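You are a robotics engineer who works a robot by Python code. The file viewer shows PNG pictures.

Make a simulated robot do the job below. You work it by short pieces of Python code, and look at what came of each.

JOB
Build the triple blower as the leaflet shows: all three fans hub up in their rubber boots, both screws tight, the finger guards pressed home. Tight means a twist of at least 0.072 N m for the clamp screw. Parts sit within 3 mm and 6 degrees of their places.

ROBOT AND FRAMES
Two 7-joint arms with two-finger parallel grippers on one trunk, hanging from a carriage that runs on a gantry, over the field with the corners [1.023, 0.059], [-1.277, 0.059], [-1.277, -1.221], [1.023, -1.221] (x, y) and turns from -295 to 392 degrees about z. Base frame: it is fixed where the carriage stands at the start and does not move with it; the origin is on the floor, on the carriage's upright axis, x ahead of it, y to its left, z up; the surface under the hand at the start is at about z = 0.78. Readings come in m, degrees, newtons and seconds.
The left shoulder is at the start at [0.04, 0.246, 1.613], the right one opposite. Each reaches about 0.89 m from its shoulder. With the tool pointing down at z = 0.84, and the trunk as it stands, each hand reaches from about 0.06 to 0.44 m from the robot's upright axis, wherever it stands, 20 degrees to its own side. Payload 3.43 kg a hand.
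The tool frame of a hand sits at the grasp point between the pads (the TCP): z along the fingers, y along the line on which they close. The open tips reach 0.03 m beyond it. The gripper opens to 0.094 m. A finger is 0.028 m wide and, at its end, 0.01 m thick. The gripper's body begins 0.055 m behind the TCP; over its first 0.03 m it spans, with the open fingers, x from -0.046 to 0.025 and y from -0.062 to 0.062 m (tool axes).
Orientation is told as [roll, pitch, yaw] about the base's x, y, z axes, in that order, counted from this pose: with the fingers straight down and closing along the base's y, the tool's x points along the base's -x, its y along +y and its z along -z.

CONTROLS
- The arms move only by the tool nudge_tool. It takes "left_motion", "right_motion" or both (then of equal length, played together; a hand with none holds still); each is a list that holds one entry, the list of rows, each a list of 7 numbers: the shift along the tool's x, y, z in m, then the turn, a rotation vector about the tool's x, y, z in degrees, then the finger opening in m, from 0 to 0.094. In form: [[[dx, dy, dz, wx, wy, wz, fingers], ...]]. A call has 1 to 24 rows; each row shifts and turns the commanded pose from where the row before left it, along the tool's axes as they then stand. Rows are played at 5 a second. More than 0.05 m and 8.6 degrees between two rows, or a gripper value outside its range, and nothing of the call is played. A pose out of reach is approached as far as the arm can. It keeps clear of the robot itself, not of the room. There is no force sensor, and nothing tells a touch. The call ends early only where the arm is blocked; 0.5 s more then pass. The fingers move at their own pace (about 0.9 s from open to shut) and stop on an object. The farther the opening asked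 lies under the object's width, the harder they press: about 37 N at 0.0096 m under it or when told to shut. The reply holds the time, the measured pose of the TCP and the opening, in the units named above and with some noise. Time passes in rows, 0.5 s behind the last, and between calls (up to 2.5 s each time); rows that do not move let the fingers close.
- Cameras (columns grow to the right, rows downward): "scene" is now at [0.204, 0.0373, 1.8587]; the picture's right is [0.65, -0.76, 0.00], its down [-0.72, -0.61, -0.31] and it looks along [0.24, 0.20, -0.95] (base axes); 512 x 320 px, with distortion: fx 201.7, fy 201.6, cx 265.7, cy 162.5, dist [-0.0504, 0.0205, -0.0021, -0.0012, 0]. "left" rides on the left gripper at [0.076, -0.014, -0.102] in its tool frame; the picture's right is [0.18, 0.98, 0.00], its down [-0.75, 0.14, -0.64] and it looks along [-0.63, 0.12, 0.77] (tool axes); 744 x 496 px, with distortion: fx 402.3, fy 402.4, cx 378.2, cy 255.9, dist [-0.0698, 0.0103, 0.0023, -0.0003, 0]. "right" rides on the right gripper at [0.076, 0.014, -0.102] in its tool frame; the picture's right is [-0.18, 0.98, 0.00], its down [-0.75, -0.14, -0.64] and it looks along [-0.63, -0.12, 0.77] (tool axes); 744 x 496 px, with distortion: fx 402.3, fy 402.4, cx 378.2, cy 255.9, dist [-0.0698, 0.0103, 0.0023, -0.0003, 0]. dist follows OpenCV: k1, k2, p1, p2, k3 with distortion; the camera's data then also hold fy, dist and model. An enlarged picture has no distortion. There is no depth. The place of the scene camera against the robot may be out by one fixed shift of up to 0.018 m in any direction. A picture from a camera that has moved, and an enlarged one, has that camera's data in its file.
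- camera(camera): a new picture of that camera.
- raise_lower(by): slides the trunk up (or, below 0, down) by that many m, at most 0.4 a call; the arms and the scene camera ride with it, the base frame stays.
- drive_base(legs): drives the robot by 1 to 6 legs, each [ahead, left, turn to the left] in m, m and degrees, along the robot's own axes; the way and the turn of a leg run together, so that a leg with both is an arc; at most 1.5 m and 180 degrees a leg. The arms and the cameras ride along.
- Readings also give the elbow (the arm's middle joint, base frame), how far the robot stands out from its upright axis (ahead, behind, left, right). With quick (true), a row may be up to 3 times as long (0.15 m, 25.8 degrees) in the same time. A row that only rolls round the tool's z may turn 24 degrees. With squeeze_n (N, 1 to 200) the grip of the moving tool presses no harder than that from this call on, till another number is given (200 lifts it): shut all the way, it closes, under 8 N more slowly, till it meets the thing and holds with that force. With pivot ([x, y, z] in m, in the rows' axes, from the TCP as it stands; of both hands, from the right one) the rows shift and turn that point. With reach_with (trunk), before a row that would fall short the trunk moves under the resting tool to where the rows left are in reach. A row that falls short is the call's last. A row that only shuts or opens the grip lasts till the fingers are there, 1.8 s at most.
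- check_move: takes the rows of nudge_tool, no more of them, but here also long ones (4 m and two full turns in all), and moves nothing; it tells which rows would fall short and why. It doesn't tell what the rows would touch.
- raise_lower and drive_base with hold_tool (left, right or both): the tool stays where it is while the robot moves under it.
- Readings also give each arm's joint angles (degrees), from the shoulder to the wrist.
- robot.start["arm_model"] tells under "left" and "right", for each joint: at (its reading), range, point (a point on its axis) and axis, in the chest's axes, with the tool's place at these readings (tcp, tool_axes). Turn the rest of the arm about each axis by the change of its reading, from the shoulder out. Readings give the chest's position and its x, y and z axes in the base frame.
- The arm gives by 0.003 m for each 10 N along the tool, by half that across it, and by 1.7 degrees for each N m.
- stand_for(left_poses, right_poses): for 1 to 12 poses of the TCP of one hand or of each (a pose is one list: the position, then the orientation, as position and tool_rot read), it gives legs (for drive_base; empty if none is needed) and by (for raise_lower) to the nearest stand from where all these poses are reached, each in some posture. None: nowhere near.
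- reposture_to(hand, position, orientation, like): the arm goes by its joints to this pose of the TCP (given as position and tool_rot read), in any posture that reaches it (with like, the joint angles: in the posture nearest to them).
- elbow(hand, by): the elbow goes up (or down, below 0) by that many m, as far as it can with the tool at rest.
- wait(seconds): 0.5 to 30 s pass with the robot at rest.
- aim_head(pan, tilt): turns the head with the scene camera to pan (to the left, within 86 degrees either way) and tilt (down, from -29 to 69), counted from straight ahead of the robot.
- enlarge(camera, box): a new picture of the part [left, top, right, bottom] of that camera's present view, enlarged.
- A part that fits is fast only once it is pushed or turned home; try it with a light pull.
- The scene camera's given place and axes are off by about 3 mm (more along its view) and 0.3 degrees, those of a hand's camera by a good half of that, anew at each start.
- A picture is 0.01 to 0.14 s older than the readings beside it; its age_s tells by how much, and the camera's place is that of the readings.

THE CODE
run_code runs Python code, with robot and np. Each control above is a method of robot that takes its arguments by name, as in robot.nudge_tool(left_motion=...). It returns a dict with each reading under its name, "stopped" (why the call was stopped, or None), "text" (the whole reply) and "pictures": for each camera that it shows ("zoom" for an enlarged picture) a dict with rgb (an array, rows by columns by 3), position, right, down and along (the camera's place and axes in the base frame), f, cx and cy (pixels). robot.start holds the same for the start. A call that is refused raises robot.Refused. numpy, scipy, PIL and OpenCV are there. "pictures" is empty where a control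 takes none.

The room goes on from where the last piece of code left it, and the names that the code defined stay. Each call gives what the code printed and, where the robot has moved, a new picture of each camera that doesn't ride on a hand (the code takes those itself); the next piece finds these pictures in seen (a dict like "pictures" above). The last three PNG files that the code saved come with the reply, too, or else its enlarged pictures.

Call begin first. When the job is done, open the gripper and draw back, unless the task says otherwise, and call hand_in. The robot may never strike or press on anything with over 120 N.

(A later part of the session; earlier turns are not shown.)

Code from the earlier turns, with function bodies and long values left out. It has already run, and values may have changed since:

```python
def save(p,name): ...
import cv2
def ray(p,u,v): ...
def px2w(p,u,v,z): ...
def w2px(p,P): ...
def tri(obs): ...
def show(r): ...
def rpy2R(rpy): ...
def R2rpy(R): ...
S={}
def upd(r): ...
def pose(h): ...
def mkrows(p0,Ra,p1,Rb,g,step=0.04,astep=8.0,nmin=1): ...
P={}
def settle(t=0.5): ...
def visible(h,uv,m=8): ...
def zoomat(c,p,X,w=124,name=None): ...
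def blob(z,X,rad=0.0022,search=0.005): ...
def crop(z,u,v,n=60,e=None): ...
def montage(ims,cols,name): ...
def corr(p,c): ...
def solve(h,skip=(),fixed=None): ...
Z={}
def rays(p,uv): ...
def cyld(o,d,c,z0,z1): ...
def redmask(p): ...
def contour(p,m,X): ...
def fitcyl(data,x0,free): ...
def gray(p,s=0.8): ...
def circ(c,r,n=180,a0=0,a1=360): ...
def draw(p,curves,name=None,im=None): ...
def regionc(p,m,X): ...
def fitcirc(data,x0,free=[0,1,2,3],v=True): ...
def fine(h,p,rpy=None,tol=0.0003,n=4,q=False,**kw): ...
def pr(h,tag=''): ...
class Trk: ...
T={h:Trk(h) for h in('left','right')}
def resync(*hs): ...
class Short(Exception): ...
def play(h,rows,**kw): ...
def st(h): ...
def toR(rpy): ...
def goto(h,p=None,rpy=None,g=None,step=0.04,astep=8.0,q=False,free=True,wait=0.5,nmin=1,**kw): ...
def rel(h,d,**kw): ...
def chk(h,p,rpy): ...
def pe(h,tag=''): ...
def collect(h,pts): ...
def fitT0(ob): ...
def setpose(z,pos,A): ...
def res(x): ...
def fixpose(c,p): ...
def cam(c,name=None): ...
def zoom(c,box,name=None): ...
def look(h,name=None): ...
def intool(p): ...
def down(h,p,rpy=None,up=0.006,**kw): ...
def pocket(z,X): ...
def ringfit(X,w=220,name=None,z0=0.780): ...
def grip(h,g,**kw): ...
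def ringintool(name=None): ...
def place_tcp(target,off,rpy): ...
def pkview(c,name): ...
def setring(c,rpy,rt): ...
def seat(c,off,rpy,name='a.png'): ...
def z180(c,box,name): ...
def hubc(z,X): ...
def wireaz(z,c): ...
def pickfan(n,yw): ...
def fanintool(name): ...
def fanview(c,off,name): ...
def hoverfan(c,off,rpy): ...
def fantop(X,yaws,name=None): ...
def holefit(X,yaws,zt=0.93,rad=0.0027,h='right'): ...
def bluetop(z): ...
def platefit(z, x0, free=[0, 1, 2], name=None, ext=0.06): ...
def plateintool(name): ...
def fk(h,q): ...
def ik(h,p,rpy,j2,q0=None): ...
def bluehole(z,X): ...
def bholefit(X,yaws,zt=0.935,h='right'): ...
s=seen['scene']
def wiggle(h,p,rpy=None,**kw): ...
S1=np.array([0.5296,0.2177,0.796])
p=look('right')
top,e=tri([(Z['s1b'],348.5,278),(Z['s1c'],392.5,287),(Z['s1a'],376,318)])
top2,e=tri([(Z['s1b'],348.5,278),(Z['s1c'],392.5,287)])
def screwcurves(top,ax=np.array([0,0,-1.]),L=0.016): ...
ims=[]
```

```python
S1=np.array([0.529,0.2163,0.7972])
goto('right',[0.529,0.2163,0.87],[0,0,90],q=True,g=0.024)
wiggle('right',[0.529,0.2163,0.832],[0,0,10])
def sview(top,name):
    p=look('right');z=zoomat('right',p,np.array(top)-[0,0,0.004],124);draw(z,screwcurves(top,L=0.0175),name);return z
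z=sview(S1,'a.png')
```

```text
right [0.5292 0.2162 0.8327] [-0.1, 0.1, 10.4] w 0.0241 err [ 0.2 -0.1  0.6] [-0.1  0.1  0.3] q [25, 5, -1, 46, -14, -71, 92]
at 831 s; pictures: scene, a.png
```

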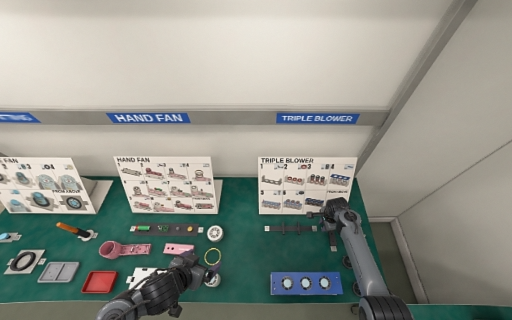

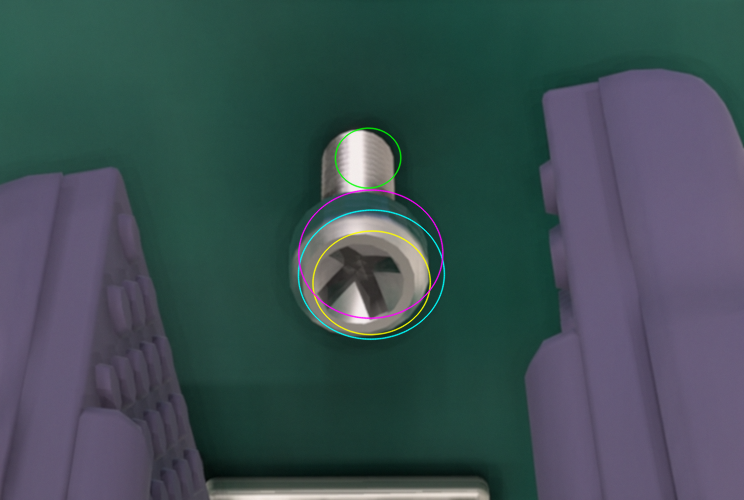

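```python
def trel(h,d,**kw): return rel(h,T[h].get()[1]@np.array(d,float),**kw)
S1=px2w(z,359.5,283,0.7972);print(S1)
trel('right',[0,-0.0005,0.012],step=0.0015)
z=sview(S1,'a.png');print(z['R'].T@(px2w(z,372,283,0.7972)-z['tcp']))
```

```text
[0.529  0.2155 0.7972]
right [0.5292 0.2148 0.8203] [-0.1, 0.1, 10.4] w 0.0241 err [ 0.1 -0.9  0.2] [-0.1  0.1  0.3] q [26, 5, -2, 42, -13, -68, 92]
[ 0.0002 -0.      0.0229]
at 834 s; pictures: scene, a.png
```

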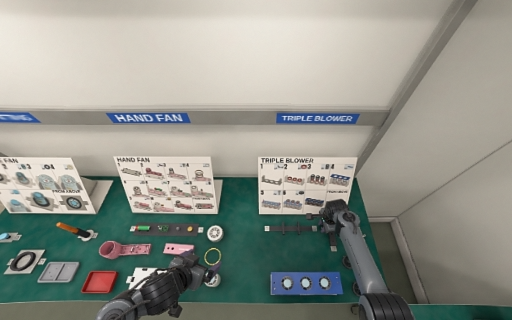

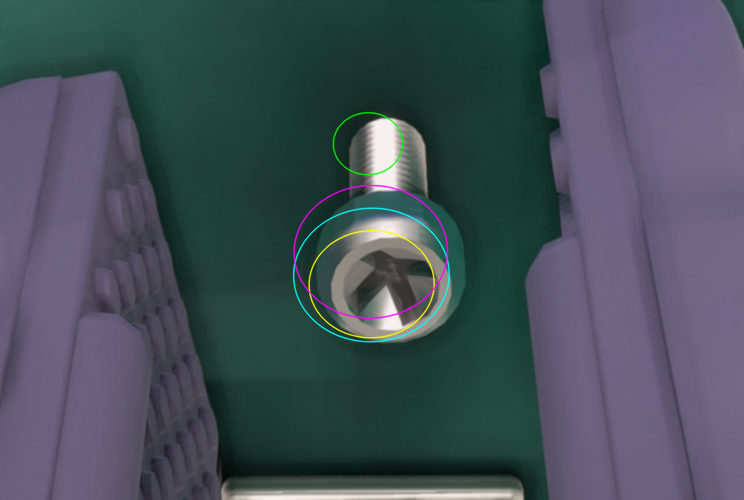

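```python
trel('right',[0,0.0007,0],free=False)
S1=T['right'].get()[0]+T['right'].get()[1]@[0,-0.0003,0.0229]
z=sview(S1,'a.png')
```

```text
right [0.531  0.2163 0.8207] [-0.1, 0.1, 10.4] w 0.0241 err [ 2.  -0.1  0.6] [-0.1  0.1  0.3] q [27, 5, -2, 42, -13, -68, 92]
at 835 s; pictures: scene, a.png
```

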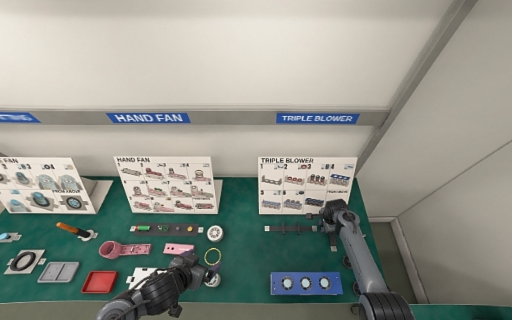

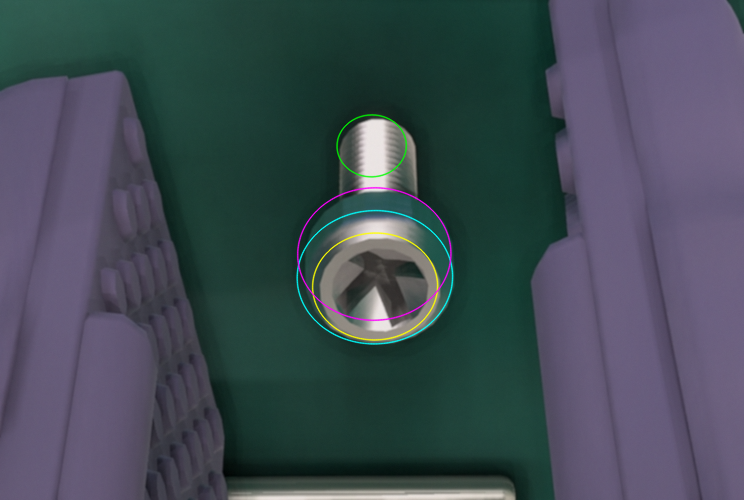

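```python
grip('right',0.0,squeeze_n=6);z=sview(S1,'a.png')
grip('right',0.0,squeeze_n=18)
rel('right',[0,0,0.02],step=0.004)
S1=T['right'].get()[0]+T['right'].get()[1]@[0,-0.0003,0.0229];z=sview(S1,'b.png')
```

```text
right [0.5309 0.2161 0.8206] [-0.1, 0.1, 10.4] w 0.0087 err [ 1.9 -0.3  0.5] [-0.1  0.1  0.3] q [27, 5, -2, 42, -13, -68, 92]
right [0.5309 0.2162 0.8206] [-0.1, 0.1, 10.4] w 0.0079 err [ 1.9 -0.2  0.5] [-0.1  0.1  0.3] q [27, 5, -2, 42, -13, -68, 92]
right [0.5294 0.2162 0.8399] [-0.1, 0.1, 10.4] w 0.0079 err [ 0.4 -0.2 -0.2] [-0.1  0.1  0.3] q [24, 4, 0, 49, -14, -73, 92]
at 841 s; pictures: scene, a.png, b.png
```

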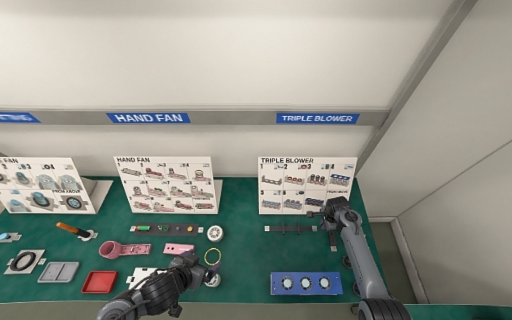

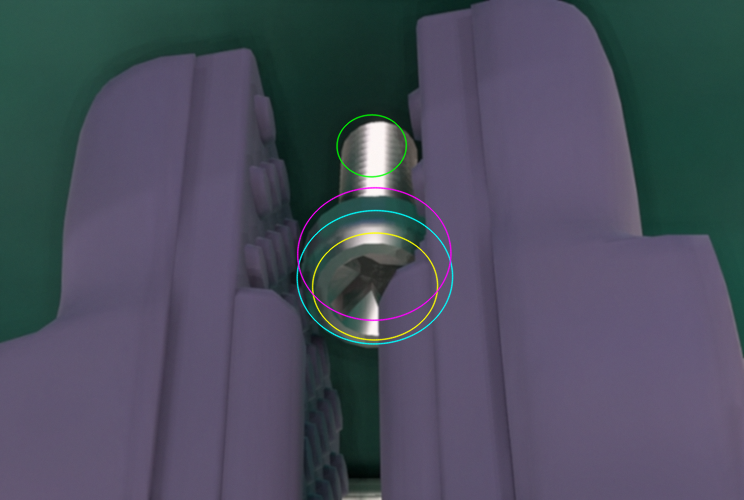

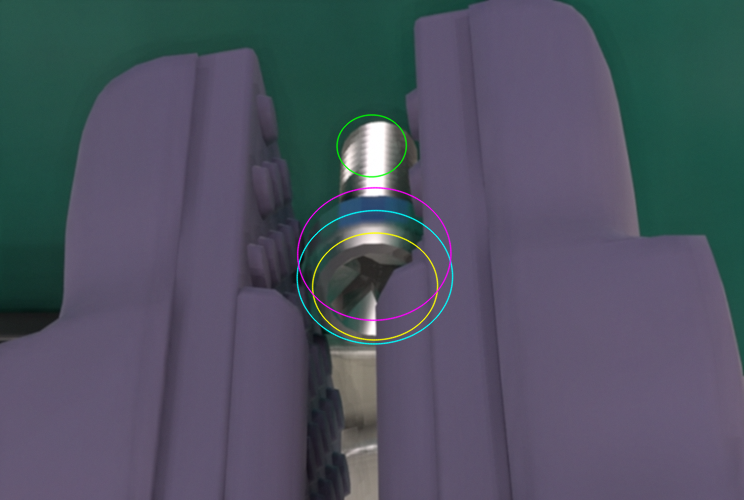

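```python
offs=np.array([-0.0003,0.0001,0.0402]);hR=np.array([0.535,-0.0162,0.8655])
goto('right',[0.53,0.20,0.90],q=True,step=0.02);goto('right',[0.535,0.08,0.95],[0,0,60],q=True)
goto('right',[0.535,-0.016,0.95],[0,0,115])
chk('left',[0.24,-0.13,0.96],[0,-35,28])
```

```text
right [ 0.5348 -0.0179  0.9512] [0.0, -0.2, 115.0] w 0.0079 err [-0.2 -1.8  1.1] [0.2 0.1 0. ] q [-20, -6, 12, 117, -15, -96, -22]
every row is in reach
at 849 s; pictures: scene
```

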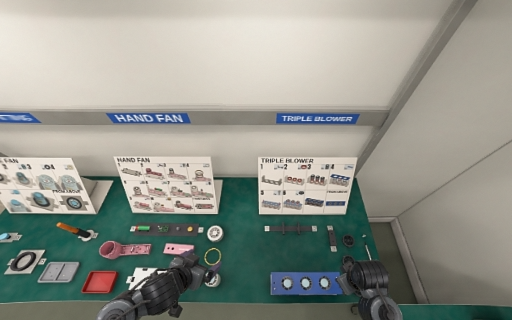

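```python
goto('left',[0.17,-0.07,1.0],[0,-33,45],q=True);goto('left',[0.24,-0.13,0.96],[0,-35,28])
rp=[0,0,115]
goto('right',place_tcp(hR+[0,0,0.02],offs,rp),rp,step=0.005,q=True);goto('right',place_tcp(hR+[0,0,0.006],offs,rp),rp,step=0.002)
def two(h0,tag=''):
    tip=T['right'].get()[0]+T['right'].get()[1]@offs
    p=look('right');zr=zoomat('right',p,h0+[0,0,0.002],124);draw(zr,[circ(h0,0.003),circ(tip,0.0023)],'a.png')
    p=look('left');zl=zoomat('left',p,h0+[0,0,0.004],62);draw(zl,[circ(h0,0.003),circ(tip,0.0023)],'b.png')
    return zr,zl
zr,zl=two(hR);look('left','c.png');
```

```text
left [ 0.2406 -0.1295  0.9593] [0.2, -35.1, 28.2] w 0.0941 err [ 0.3  0.1 -0.3] [ 0.1 -0.   0.2] q [-30, 25, -37, 124, -16, -50, -3]
right [ 0.5358 -0.018   0.9107] [-0.1, -0.3, 115.0] w 0.0079 err [ 0.5 -1.5 -0.8] [ 0.3  0.  -0. ] q [-20, -4, 10, 110, -15, -89, -21]
at 856 s; pictures: scene, a.png, b.png, c.png
```

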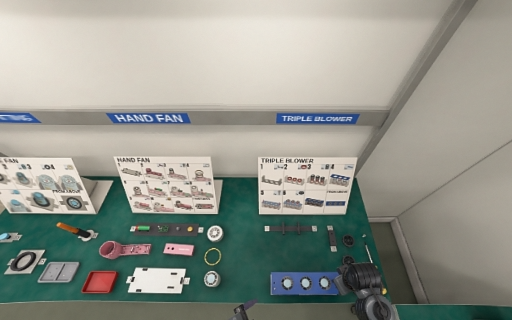

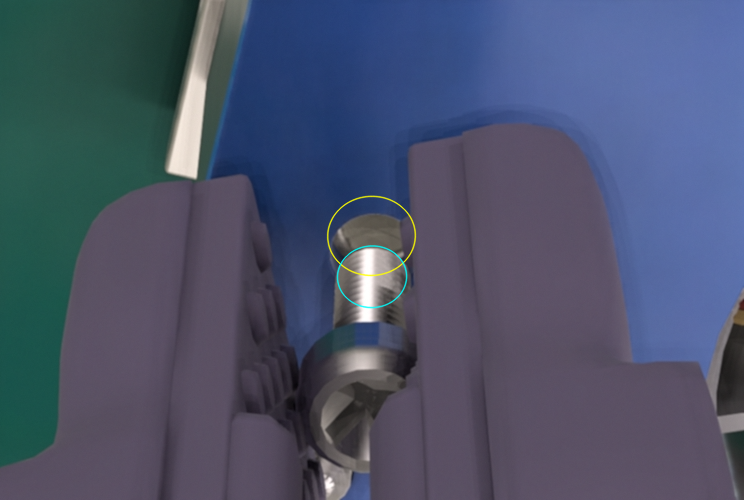

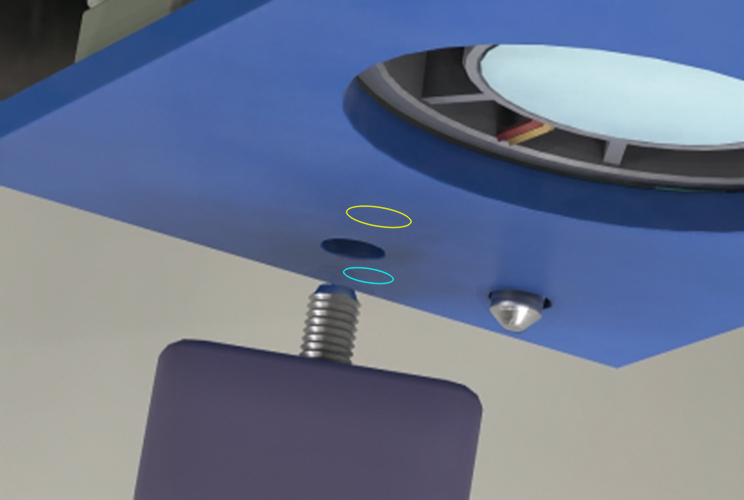

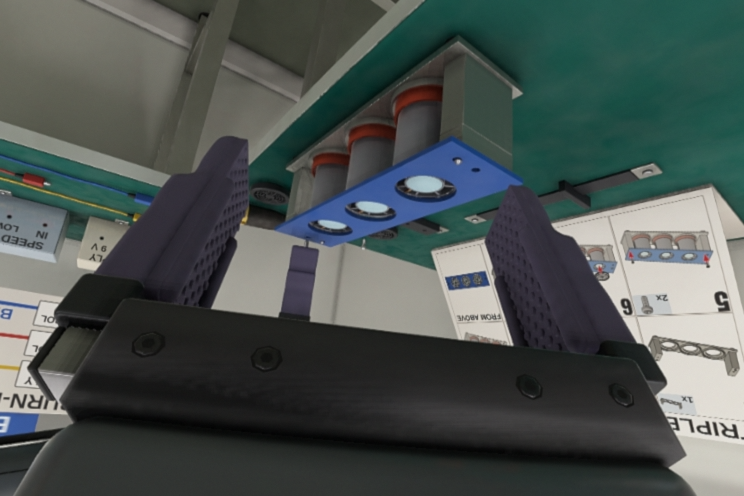

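```python
trel('right',[-0.0006,0.0001,0.003],step=0.001,free=False)
zr,zl=two(hR)
```

```text
right [ 0.5361 -0.0163  0.9059] [-0.1, -0.3, 115.0] w 0.0079 err [ 1.2 -0.3 -2.6] [ 0.3  0.  -0. ] q [-20, -3, 10, 110, -15, -89, -20]
at 857 s; pictures: scene, a.png, b.png
```

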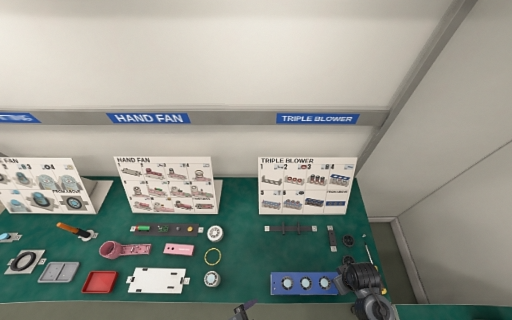

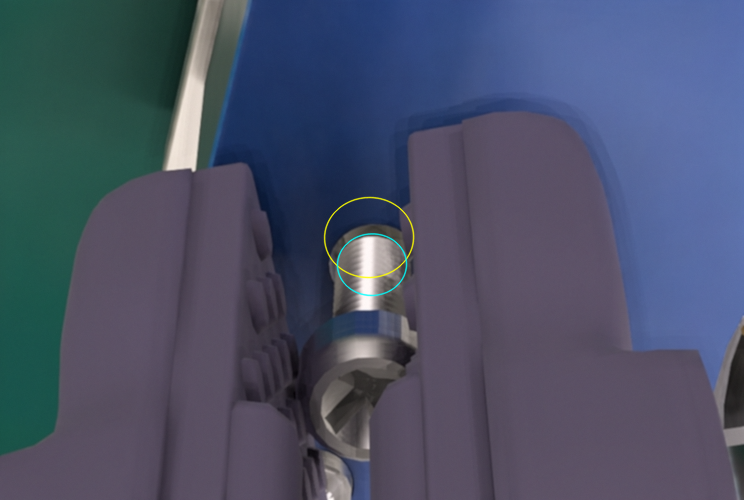

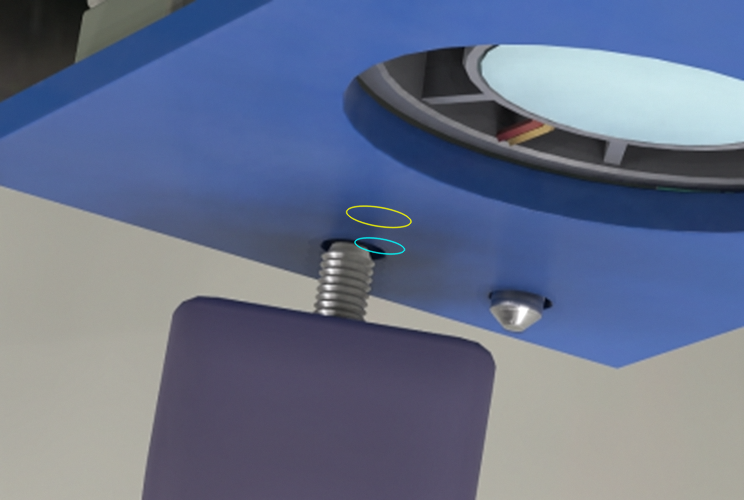

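```python
def lview(h0,w=62):
    p=look('left');return zoomat('left',p,h0+[0,0,0.004],w)
ims=[]
trel('right',[-0.0003,0,0.002],step=0.0007,free=False);ims.append(lview(hR)['rgb'][180:420,200:540])
for i in range(3):
    trel('right',[0,0,0.0013],step=0.0007,free=False);ims.append(lview(hR)['rgb'][180:420,200:540])
montage(ims,2,'m.png');print(T['right'].get()[0])
```

```text
right [ 0.5347 -0.0163  0.906 ] [-0.1, -0.3, 115.0] w 0.0079 err [-0.1 -0.5 -0.5] [ 0.3  0.  -0. ] q [-20, -3, 10, 109, -15, -89, -20]
right [ 0.5338 -0.0175  0.904 ] [-0.1, -0.3, 115.0] w 0.0079 err [-1.  -1.7 -1.2] [ 0.3  0.  -0. ] q [-20, -3, 10, 109, -15, -88, -20]
right [ 0.5356 -0.0167  0.902 ] [-0.1, -0.3, 115.0] w 0.0079 err [ 0.8 -0.9 -1.9] [ 0.3  0.  -0. ] q [-20, -3, 10, 109, -15, -88, -20]
right [ 0.5352 -0.0172  0.902 ] [-0.1, -0.3, 115.0] w 0.0079 err [ 0.4 -1.4 -0.6] [ 0.3  0.  -0. ] q [-20, -3, 10, 109, -15, -88, -20]
[ 0.5348 -0.0158  0.9026]
at 862 s; pictures: scene, m.png
```

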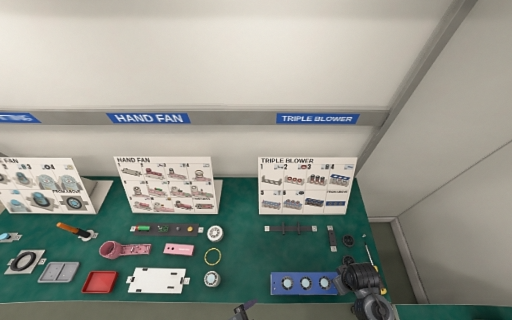

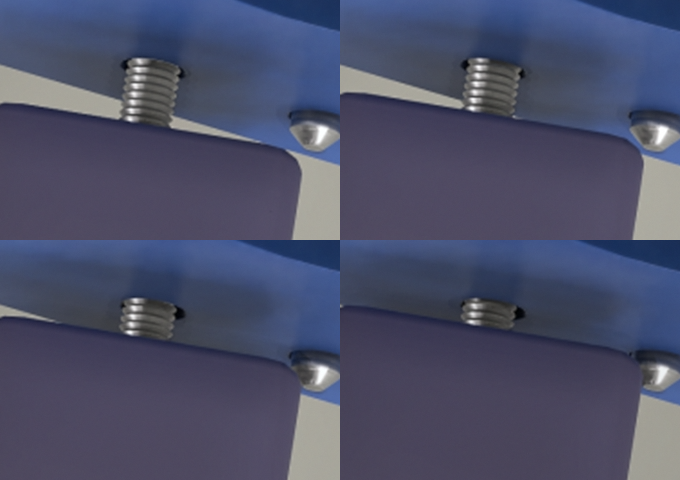

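```python
S1=T['right'].get()[0]+T['right'].get()[1]@[0,-0.0003,0.0229];z=sview(S1,'a.png')
```

```text
at 862 s; pictures: a.png
```

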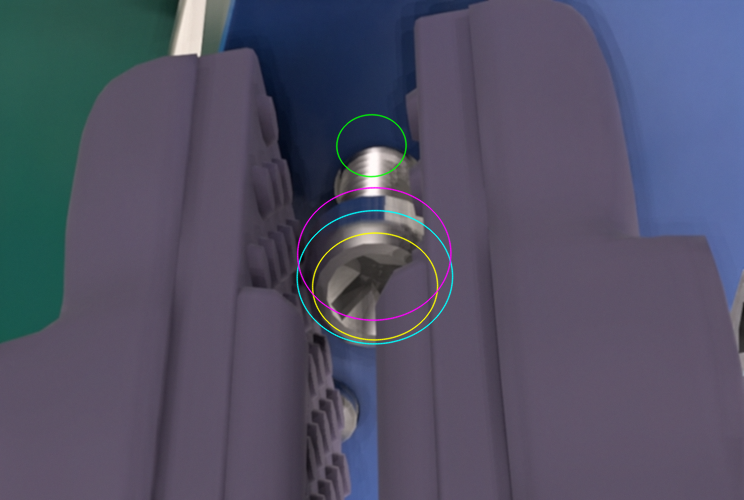

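```python
trel('right',[0,0,0.0005],free=False,q=True)
grip('right',0.016)
z=sview(S1,'a.png')
rel('right',[0,0,0.02],step=0.004)
zl=lview(hR);draw(zl,[],'b.png')
p=look('right');zr=zoomat('right',p,hR+[0,0,0.008],124,'c.png')
```

```text
right [ 0.5354 -0.0161  0.901 ] [-0.1, -0.3, 115.0] w 0.0163 err [ 0.6 -0.3 -1.1] [ 0.3  0.  -0. ] q [-20, -3, 10, 109, -15, -88, -20]
right [ 0.5352 -0.017   0.9216] [0.0, -0.3, 114.9] w 0.0163 err [ 0.3 -1.2 -0.4] [ 0.2  0.1 -0.1] q [-20, -4, 10, 112, -15, -91, -21]
at 867 s; pictures: scene, a.png, b.png, c.png
```

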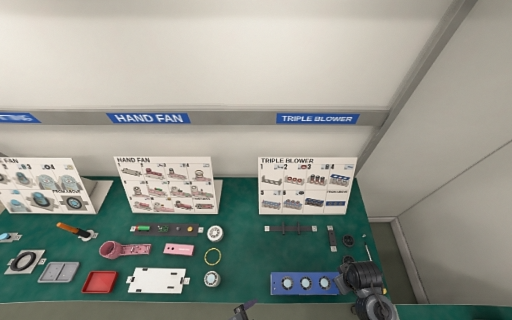

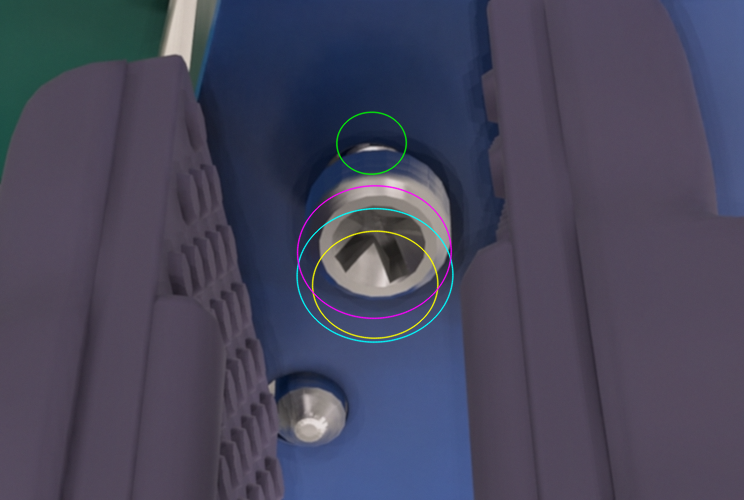

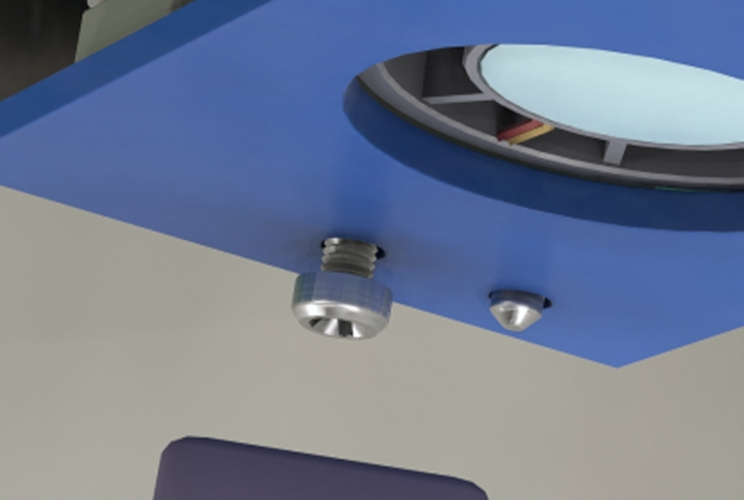

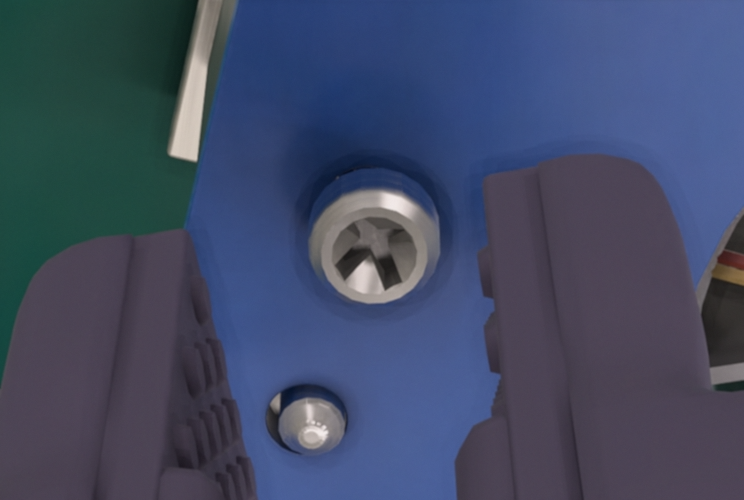

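```python
chk('left',[0.11,-0.11,0.96],[0,-32,30]);goto('left',[0.11,-0.11,0.96],[0,-32,30])
goto('right',[0.56,0.02,0.95],[0,0,100],q=True,g=0.04);goto('right',[0.713,0.176,0.92],[0,0,90],q=True)
S2=np.array([0.713,0.176,0.7972])
wiggle('right',[0.713,0.176,0.85],[0,0,90]);p=look('right','c.png');Z['s2a']=zoomat('right',p,S2-[0,0,0.004],124,'a.png')
goto('right',[0.713,0.176,0.87],[0,0,45],q=True)
wiggle('right',[0.713,0.176,0.85],[0,0,-20]);p=look('right');Z['s2b']=zoomat('right',p,S2-[0,0,0.004],124,'b.png')
```

```text
every row is in reach
left [ 0.1102 -0.1086  0.9585] [-0.1, -32.1, 30.2] w 0.0941 err [ 0.1  1.  -1. ] [-0.1 -0.   0.2] q [-34, 40, -18, 127, -36, -39, 19]
right [0.7128 0.1756 0.8514] [-0.3, 0.0, 89.9] w 0.0404 err [-0.2 -0.3  1.2] [-0.  -0.3 -0.1] q [22, 11, 21, 51, -5, -75, -18]
right [0.7129 0.176  0.8496] [0.2, -0.1, -20.0] w 0.0404 err [-0.1  0.  -0.4] [ 0.1 -0.2  0. ] q [32, 3, 34, 43, 40, -66, 41]
at 884 s; pictures: scene, c.png, a.png, b.png
```

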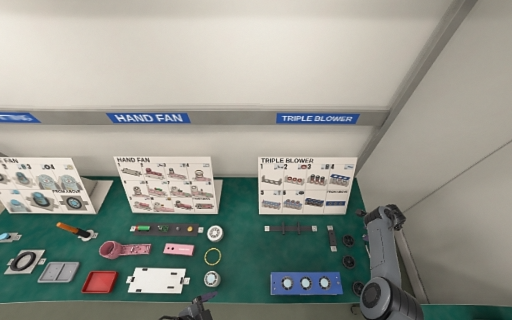

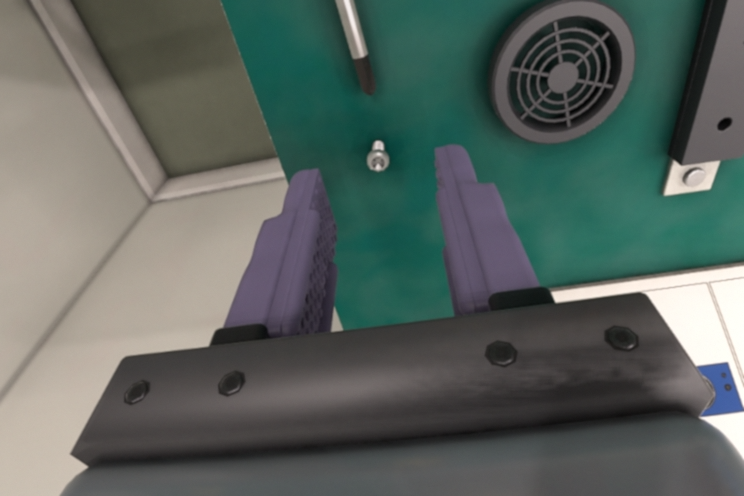

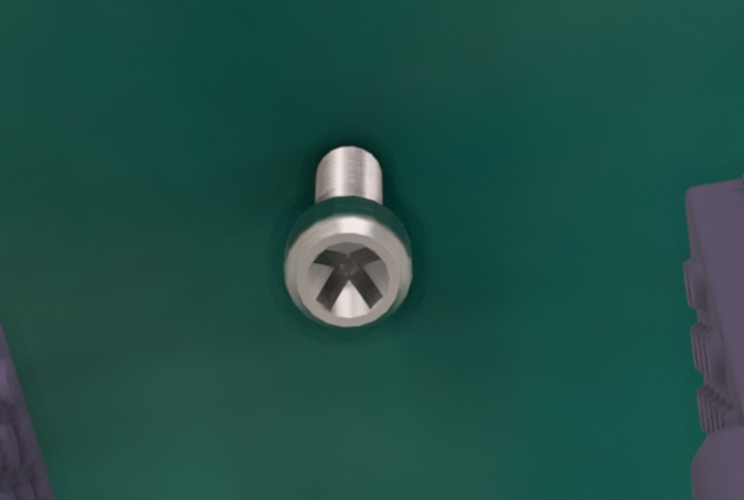

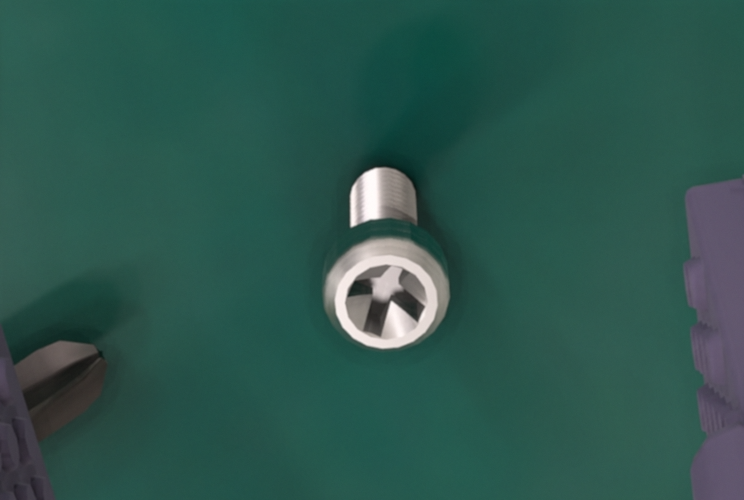

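```python
S2,e=tri([(Z['s2a'],348.5,276),(Z['s2b'],386.5,301)]);print(S2,e)
print('driver tip',tri([(P['d'],216,128),(Z['s2b'],103,355)]))
S2[2]=0.7972
goto('right',[S2[0],S2[1],0.87],[0,0,60],q=True,g=0.024)
wiggle('right',[S2[0],S2[1],0.832],[0,0,90])
z=sview(S2,'a.png')
```

```text
[0.7149 0.1758 0.7972] [0.0002, 0.0002]
driver tip (array([0.7137, 0.1507, 0.7826]), [0.0005, 0.0005])
right [0.7163 0.1746 0.8313] [-0.1, -0.2, 89.7] w 0.0242 err [ 1.2 -1.1 -0.7] [ 0.2 -0.1 -0.3] q [23, 12, 21, 45, -6, -70, -18]
at 892 s; pictures: scene, a.png
```

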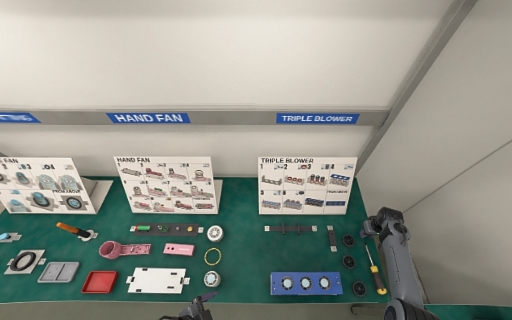

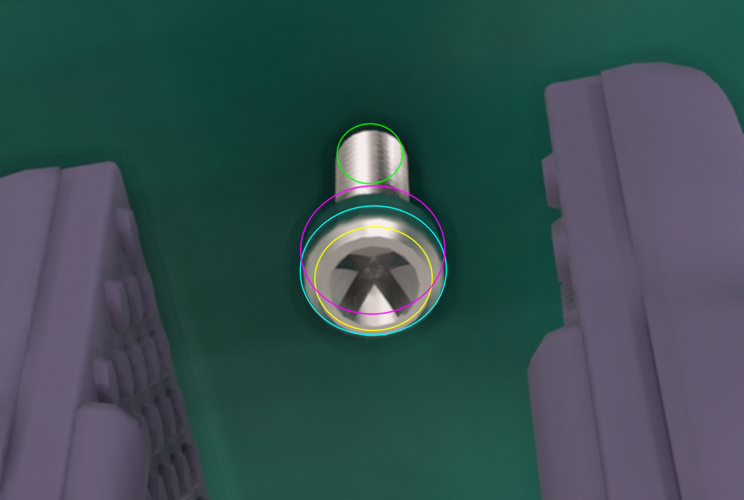

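```python
trel('right',[0,0,0.0115],step=0.0015)
S2=T['right'].get()[0]+T['right'].get()[1]@[0,-0.0002,0.0233]
z=sview(S2,'a.png')
```

```text
right [0.716  0.1755 0.8197] [-0.1, -0.2, 89.7] w 0.0242 err [ 0.8 -0.1 -0.7] [ 0.2 -0.1 -0.3] q [25, 12, 20, 40, -6, -68, -18]
at 895 s; pictures: scene, a.png
```

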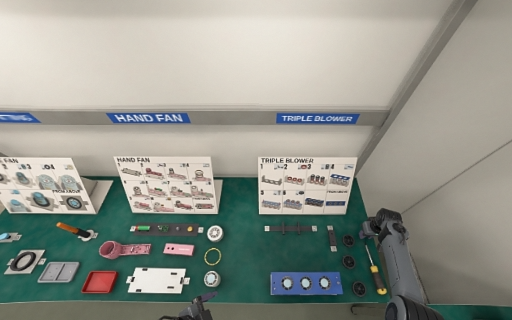

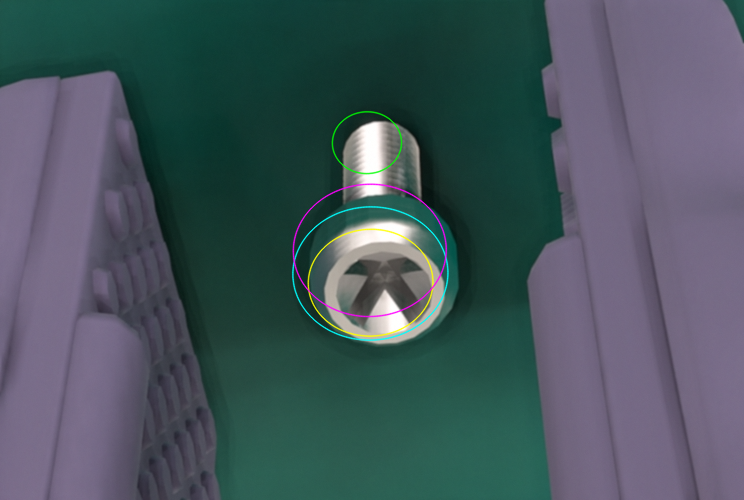

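```python
trel('right',[-0.0003,0.0005,0],free=False)
S2=T['right'].get()[0]+T['right'].get()[1]@[0,-0.0002,0.0233]
z=sview(S2,'a.png')
```

```text
right [0.7147 0.1752 0.8203] [-0.1, -0.2, 89.7] w 0.0242 err [ 0.  -0.7 -0.1] [ 0.2 -0.1 -0.3] q [25, 12, 20, 41, -6, -68, -18]
at 896 s; pictures: scene, a.png
```

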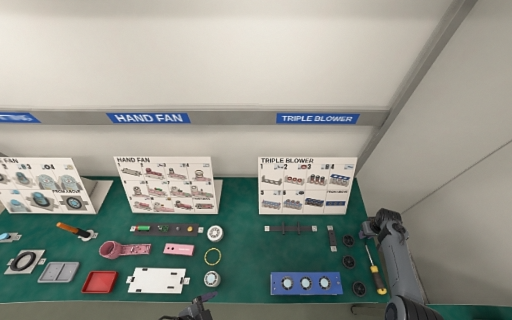

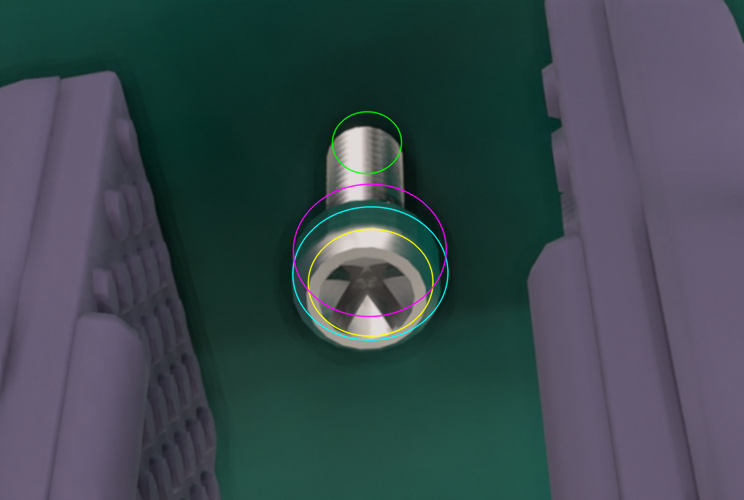

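```python
grip('right',0.0,squeeze_n=6);grip('right',0.0,squeeze_n=18)
rel('right',[0,0,0.02],step=0.004)
S2=T['right'].get()[0]+T['right'].get()[1]@[-0.0008,-0.0003,0.0233];z=sview(S2,'c.png')
offs=np.array([-0.0011,-0.0002,0.0406]);hL=np.array([0.299,-0.0158,0.866])
goto('right',[0.66,0.12,0.95],q=True);goto('right',[0.40,0.03,0.955],[0,0,105],q=True);goto('right',[0.299,-0.016,0.95],[0,0,115])
rp=[0,0,115]
goto('right',place_tcp(hL+[0,0,0.02],offs,rp),rp,step=0.005,q=True);goto('right',place_tcp(hL+[0,0,0.006],offs,rp),rp,step=0.002)
def two(h0,w=62):
    tip=T['right'].get()[0]+T['right'].get()[1]@offs
    p=look('right');zr=zoomat('right',p,h0+[0,0,0.002],124);draw(zr,[circ(h0,0.003),circ(tip,0.0023)],'a.png')
    p=look('left');zl=zoomat('left',p,h0+[0,0,0.004],w);draw(zl,[circ(h0,0.003),circ(tip,0.0023)],'b.png')
    return zr,zl
zr,zl=two(hL,90)
```

```text
right [0.7147 0.1753 0.8203] [-0.1, -0.2, 89.7] w 0.0082 err [ 0.  -0.6 -0.1] [ 0.2 -0.1 -0.3] q [25, 12, 20, 41, -6, -68, -18]
right [0.7148 0.1753 0.8203] [-0.1, -0.2, 89.7] w 0.0082 err [ 0.1 -0.6 -0.1] [ 0.2 -0.1 -0.3] q [25, 12, 20, 41, -6, -68, -18]
right [0.7157 0.1754 0.84  ] [-0.1, -0.2, 89.7] w 0.0082 err [ 0.9 -0.5 -0.4] [ 0.2 -0.1 -0.3] q [22, 12, 21, 47, -6, -72, -18]
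right [ 0.2982 -0.0176  0.9479] [-0.2, -0.2, 114.7] w 0.0082 err [-0.8 -1.4 -1.6] [ 0.2 -0.  -0.3] q [-8, 5, -35, 107, -7, -97, 18]
right [ 0.2999 -0.0158  0.9118] [-0.2, -0.2, 114.6] w 0.0082 err [ 0.6  0.9 -0.6] [ 0.3 -0.1 -0.4] q [-7, 6, -36, 101, -7, -92, 18]
at 911 s; pictures: scene, c.png, a.png, b.png
```

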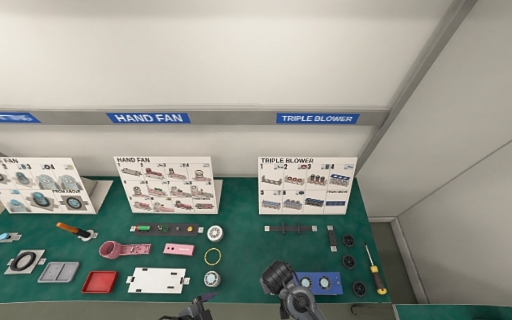

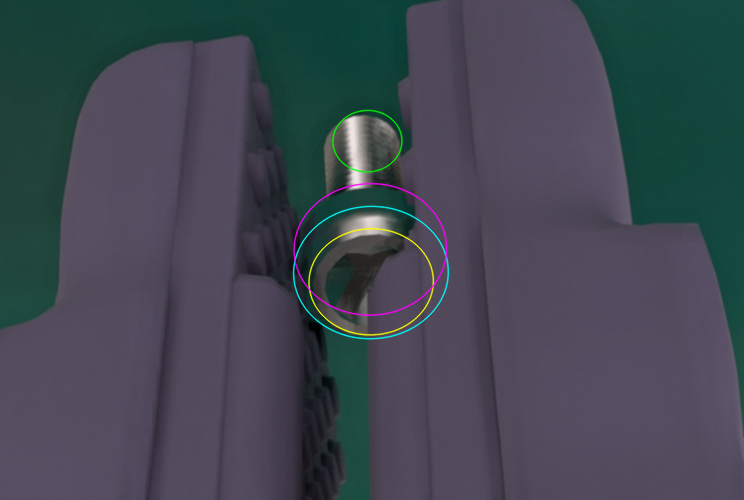

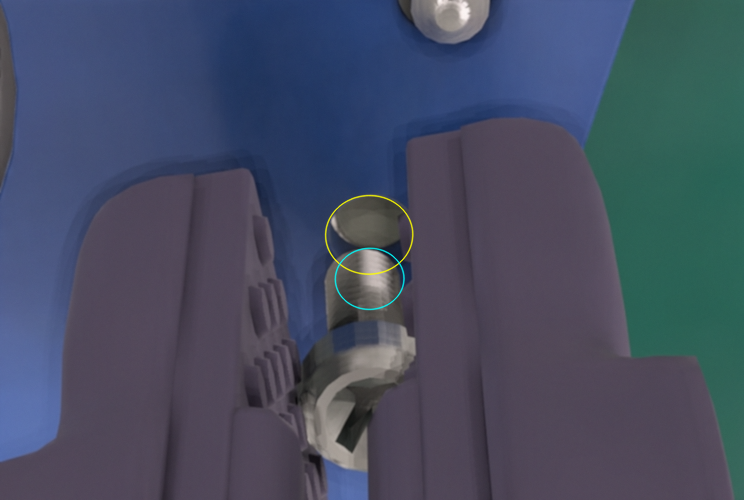

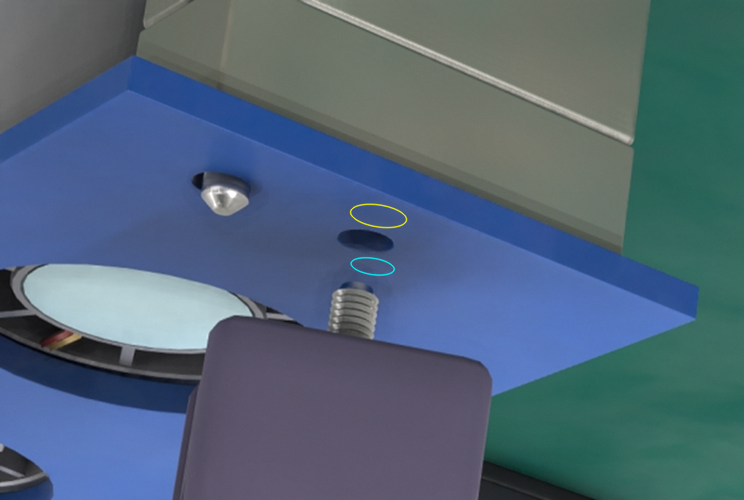

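```python
trel('right',[-0.0002,0.0003,0.0042],step=0.001,free=False)
zr,zl=two(hL,90)
```

```text
right [ 0.2998 -0.0168  0.9079] [-0.2, -0.2, 114.6] w 0.0082 err [ 0.9 -0.1 -0.3] [ 0.3 -0.1 -0.4] q [-7, 6, -36, 100, -6, -91, 18]
at 913 s; pictures: scene, a.png, b.png
```

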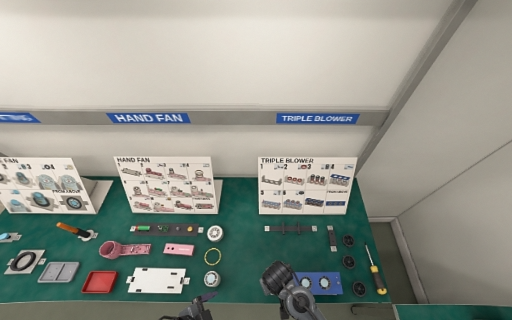

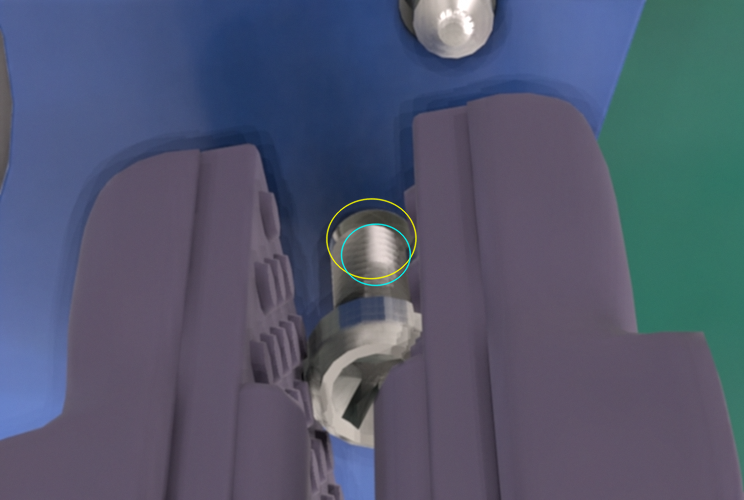

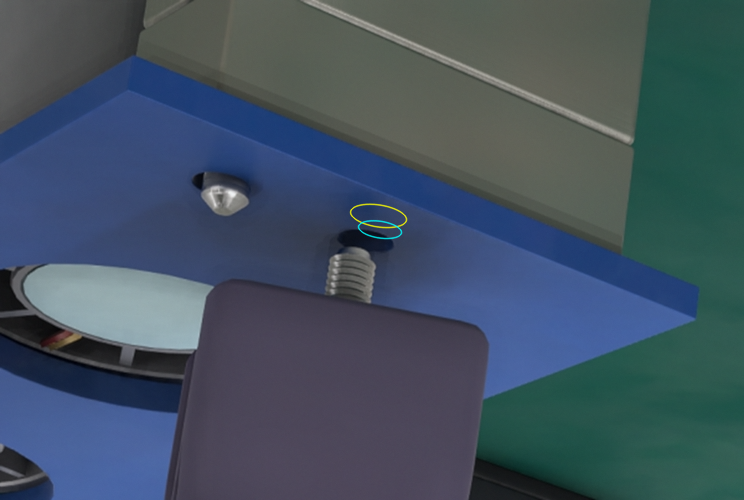

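```python
trel('right',[-0.0008,0,0.0005],free=False)
zr,zl=two(hL,90)
```

```text
right [ 0.2989 -0.0163  0.9077] [-0.2, -0.2, 114.6] w 0.0082 err [ 0.3 -0.4 -0. ] [ 0.3 -0.1 -0.4] q [-7, 6, -36, 100, -7, -91, 18]
at 914 s; pictures: scene, a.png, b.png
```

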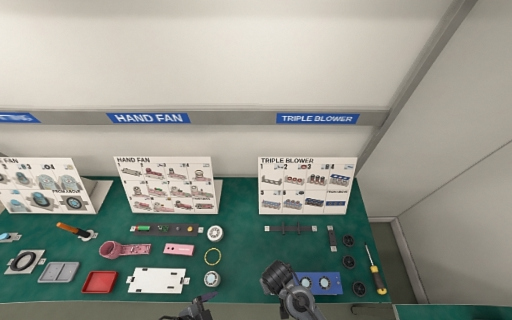

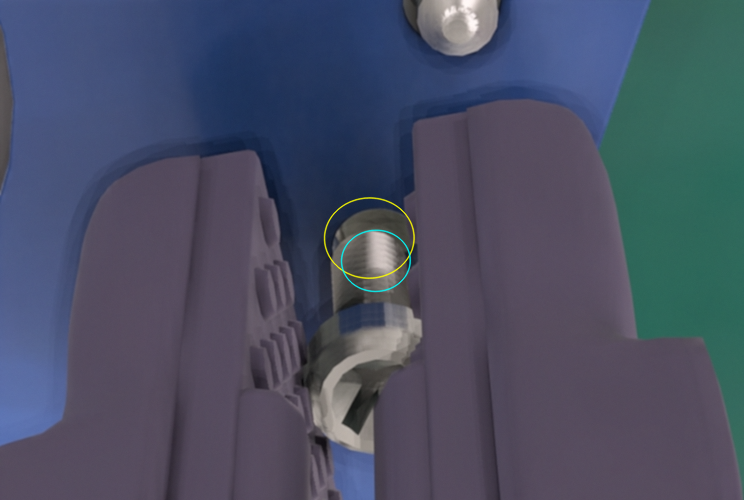

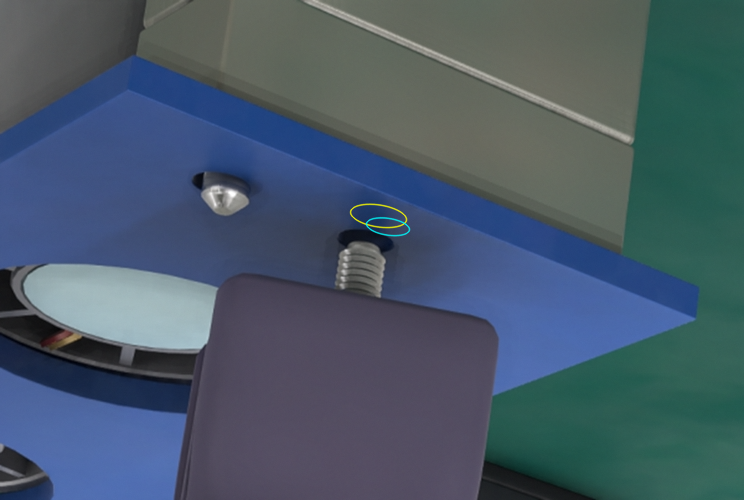

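```python
ims=[]
trel('right',[-0.0002,0.0004,0.003],step=0.0007,free=False);ims.append(lview(hL,90)['rgb'][150:390,180:520])
for i in range(3):
    trel('right',[0,0,0.0014],step=0.0007,free=False);ims.append(lview(hL,90)['rgb'][150:390,180:520])
montage(ims,2,'m.png');print(T['right'].get()[0])
S2=T['right'].get()[0]+T['right'].get()[1]@[-0.0008,-0.0003,0.0233];z=sview(S2,'c.png')
```

```text
right [ 0.2979 -0.0176  0.9042] [-0.2, -0.2, 114.6] w 0.0082 err [-0.2 -1.7 -0.5] [ 0.3 -0.1 -0.4] q [-7, 6, -36, 100, -6, -90, 18]
right [ 0.2985 -0.0189  0.903 ] [-0.2, -0.2, 114.6] w 0.0082 err [ 0.4 -3.  -0.3] [ 0.3 -0.1 -0.4] q [-7, 6, -36, 100, -6, -90, 18]
right [ 0.2985 -0.0188  0.9029] [-0.2, -0.2, 114.6] w 0.0082 err [ 0.4 -2.9  1. ] [ 0.3 -0.1 -0.4] q [-7, 6, -36, 100, -6, -90, 18]
right [ 0.2983 -0.0157  0.9002] [-0.2, -0.3, 114.6] w 0.0082 err [ 0.2  0.2 -0.3] [ 0.3 -0.  -0.4] q [-7, 6, -36, 99, -6, -90, 18]
[ 0.2981 -0.0159  0.9005]
at 920 s; pictures: scene, m.png, c.png
```

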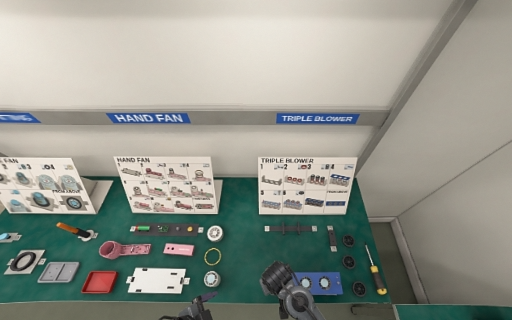

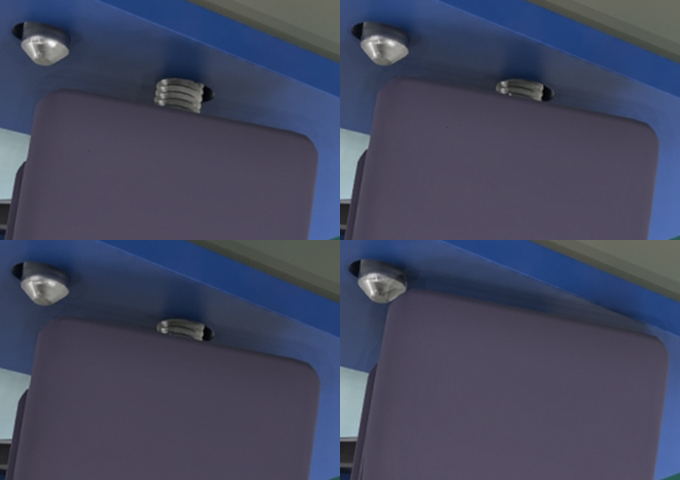

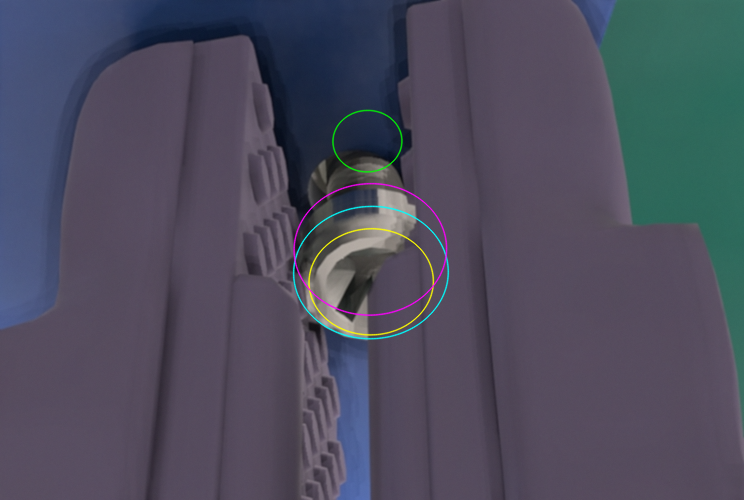

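```python
grip('right',0.016)
rel('right',[0,0,0.02],step=0.004)
zl=lview(hL,90);draw(zl,[],'a.png')
goto('right',[0.35,0.0,0.96],[0,0,100],g=0.06,q=True)
goto('right',[0.70,0.06,0.96],[0,0,90],q=True);wiggle('right',[0.715,0.06,0.93],[0,0,90]);P['sd1']=look('right','b.png')
wiggle('right',[0.715,0.03,0.93],[0,0,0]);P['sd2']=look('right','c.png')
```

```text
right [ 0.2968 -0.0163  0.8983] [-0.1, 0.1, 114.7] w 0.0158 err [-1.3 -0.4 -2.2] [-0.1 -0.1 -0.3] q [-7, 5, -36, 99, -6, -90, 18]
right [ 0.2978 -0.0178  0.9197] [-0.1, 0.1, 114.7] w 0.0158 err [-0.4 -1.7 -0.7] [-0.1 -0.1 -0.3] q [-8, 5, -35, 102, -7, -93, 18]
right [0.7152 0.0591 0.9304] [0.0, 0.0, 89.8] w 0.06 err [ 0.2 -0.8  0.4] [-0.1  0.  -0.2] q [2, 1, 33, 92, -6, -94, -27]
right [0.7144 0.029  0.9305] [-0.1, 0.1, 0.0] w 0.06 err [-0.5 -0.9  0.5] [-0.1  0.1  0. ] q [-2, 2, 25, 96, 34, -95, 32]
at 938 s; pictures: scene, a.png, b.png, c.png
```

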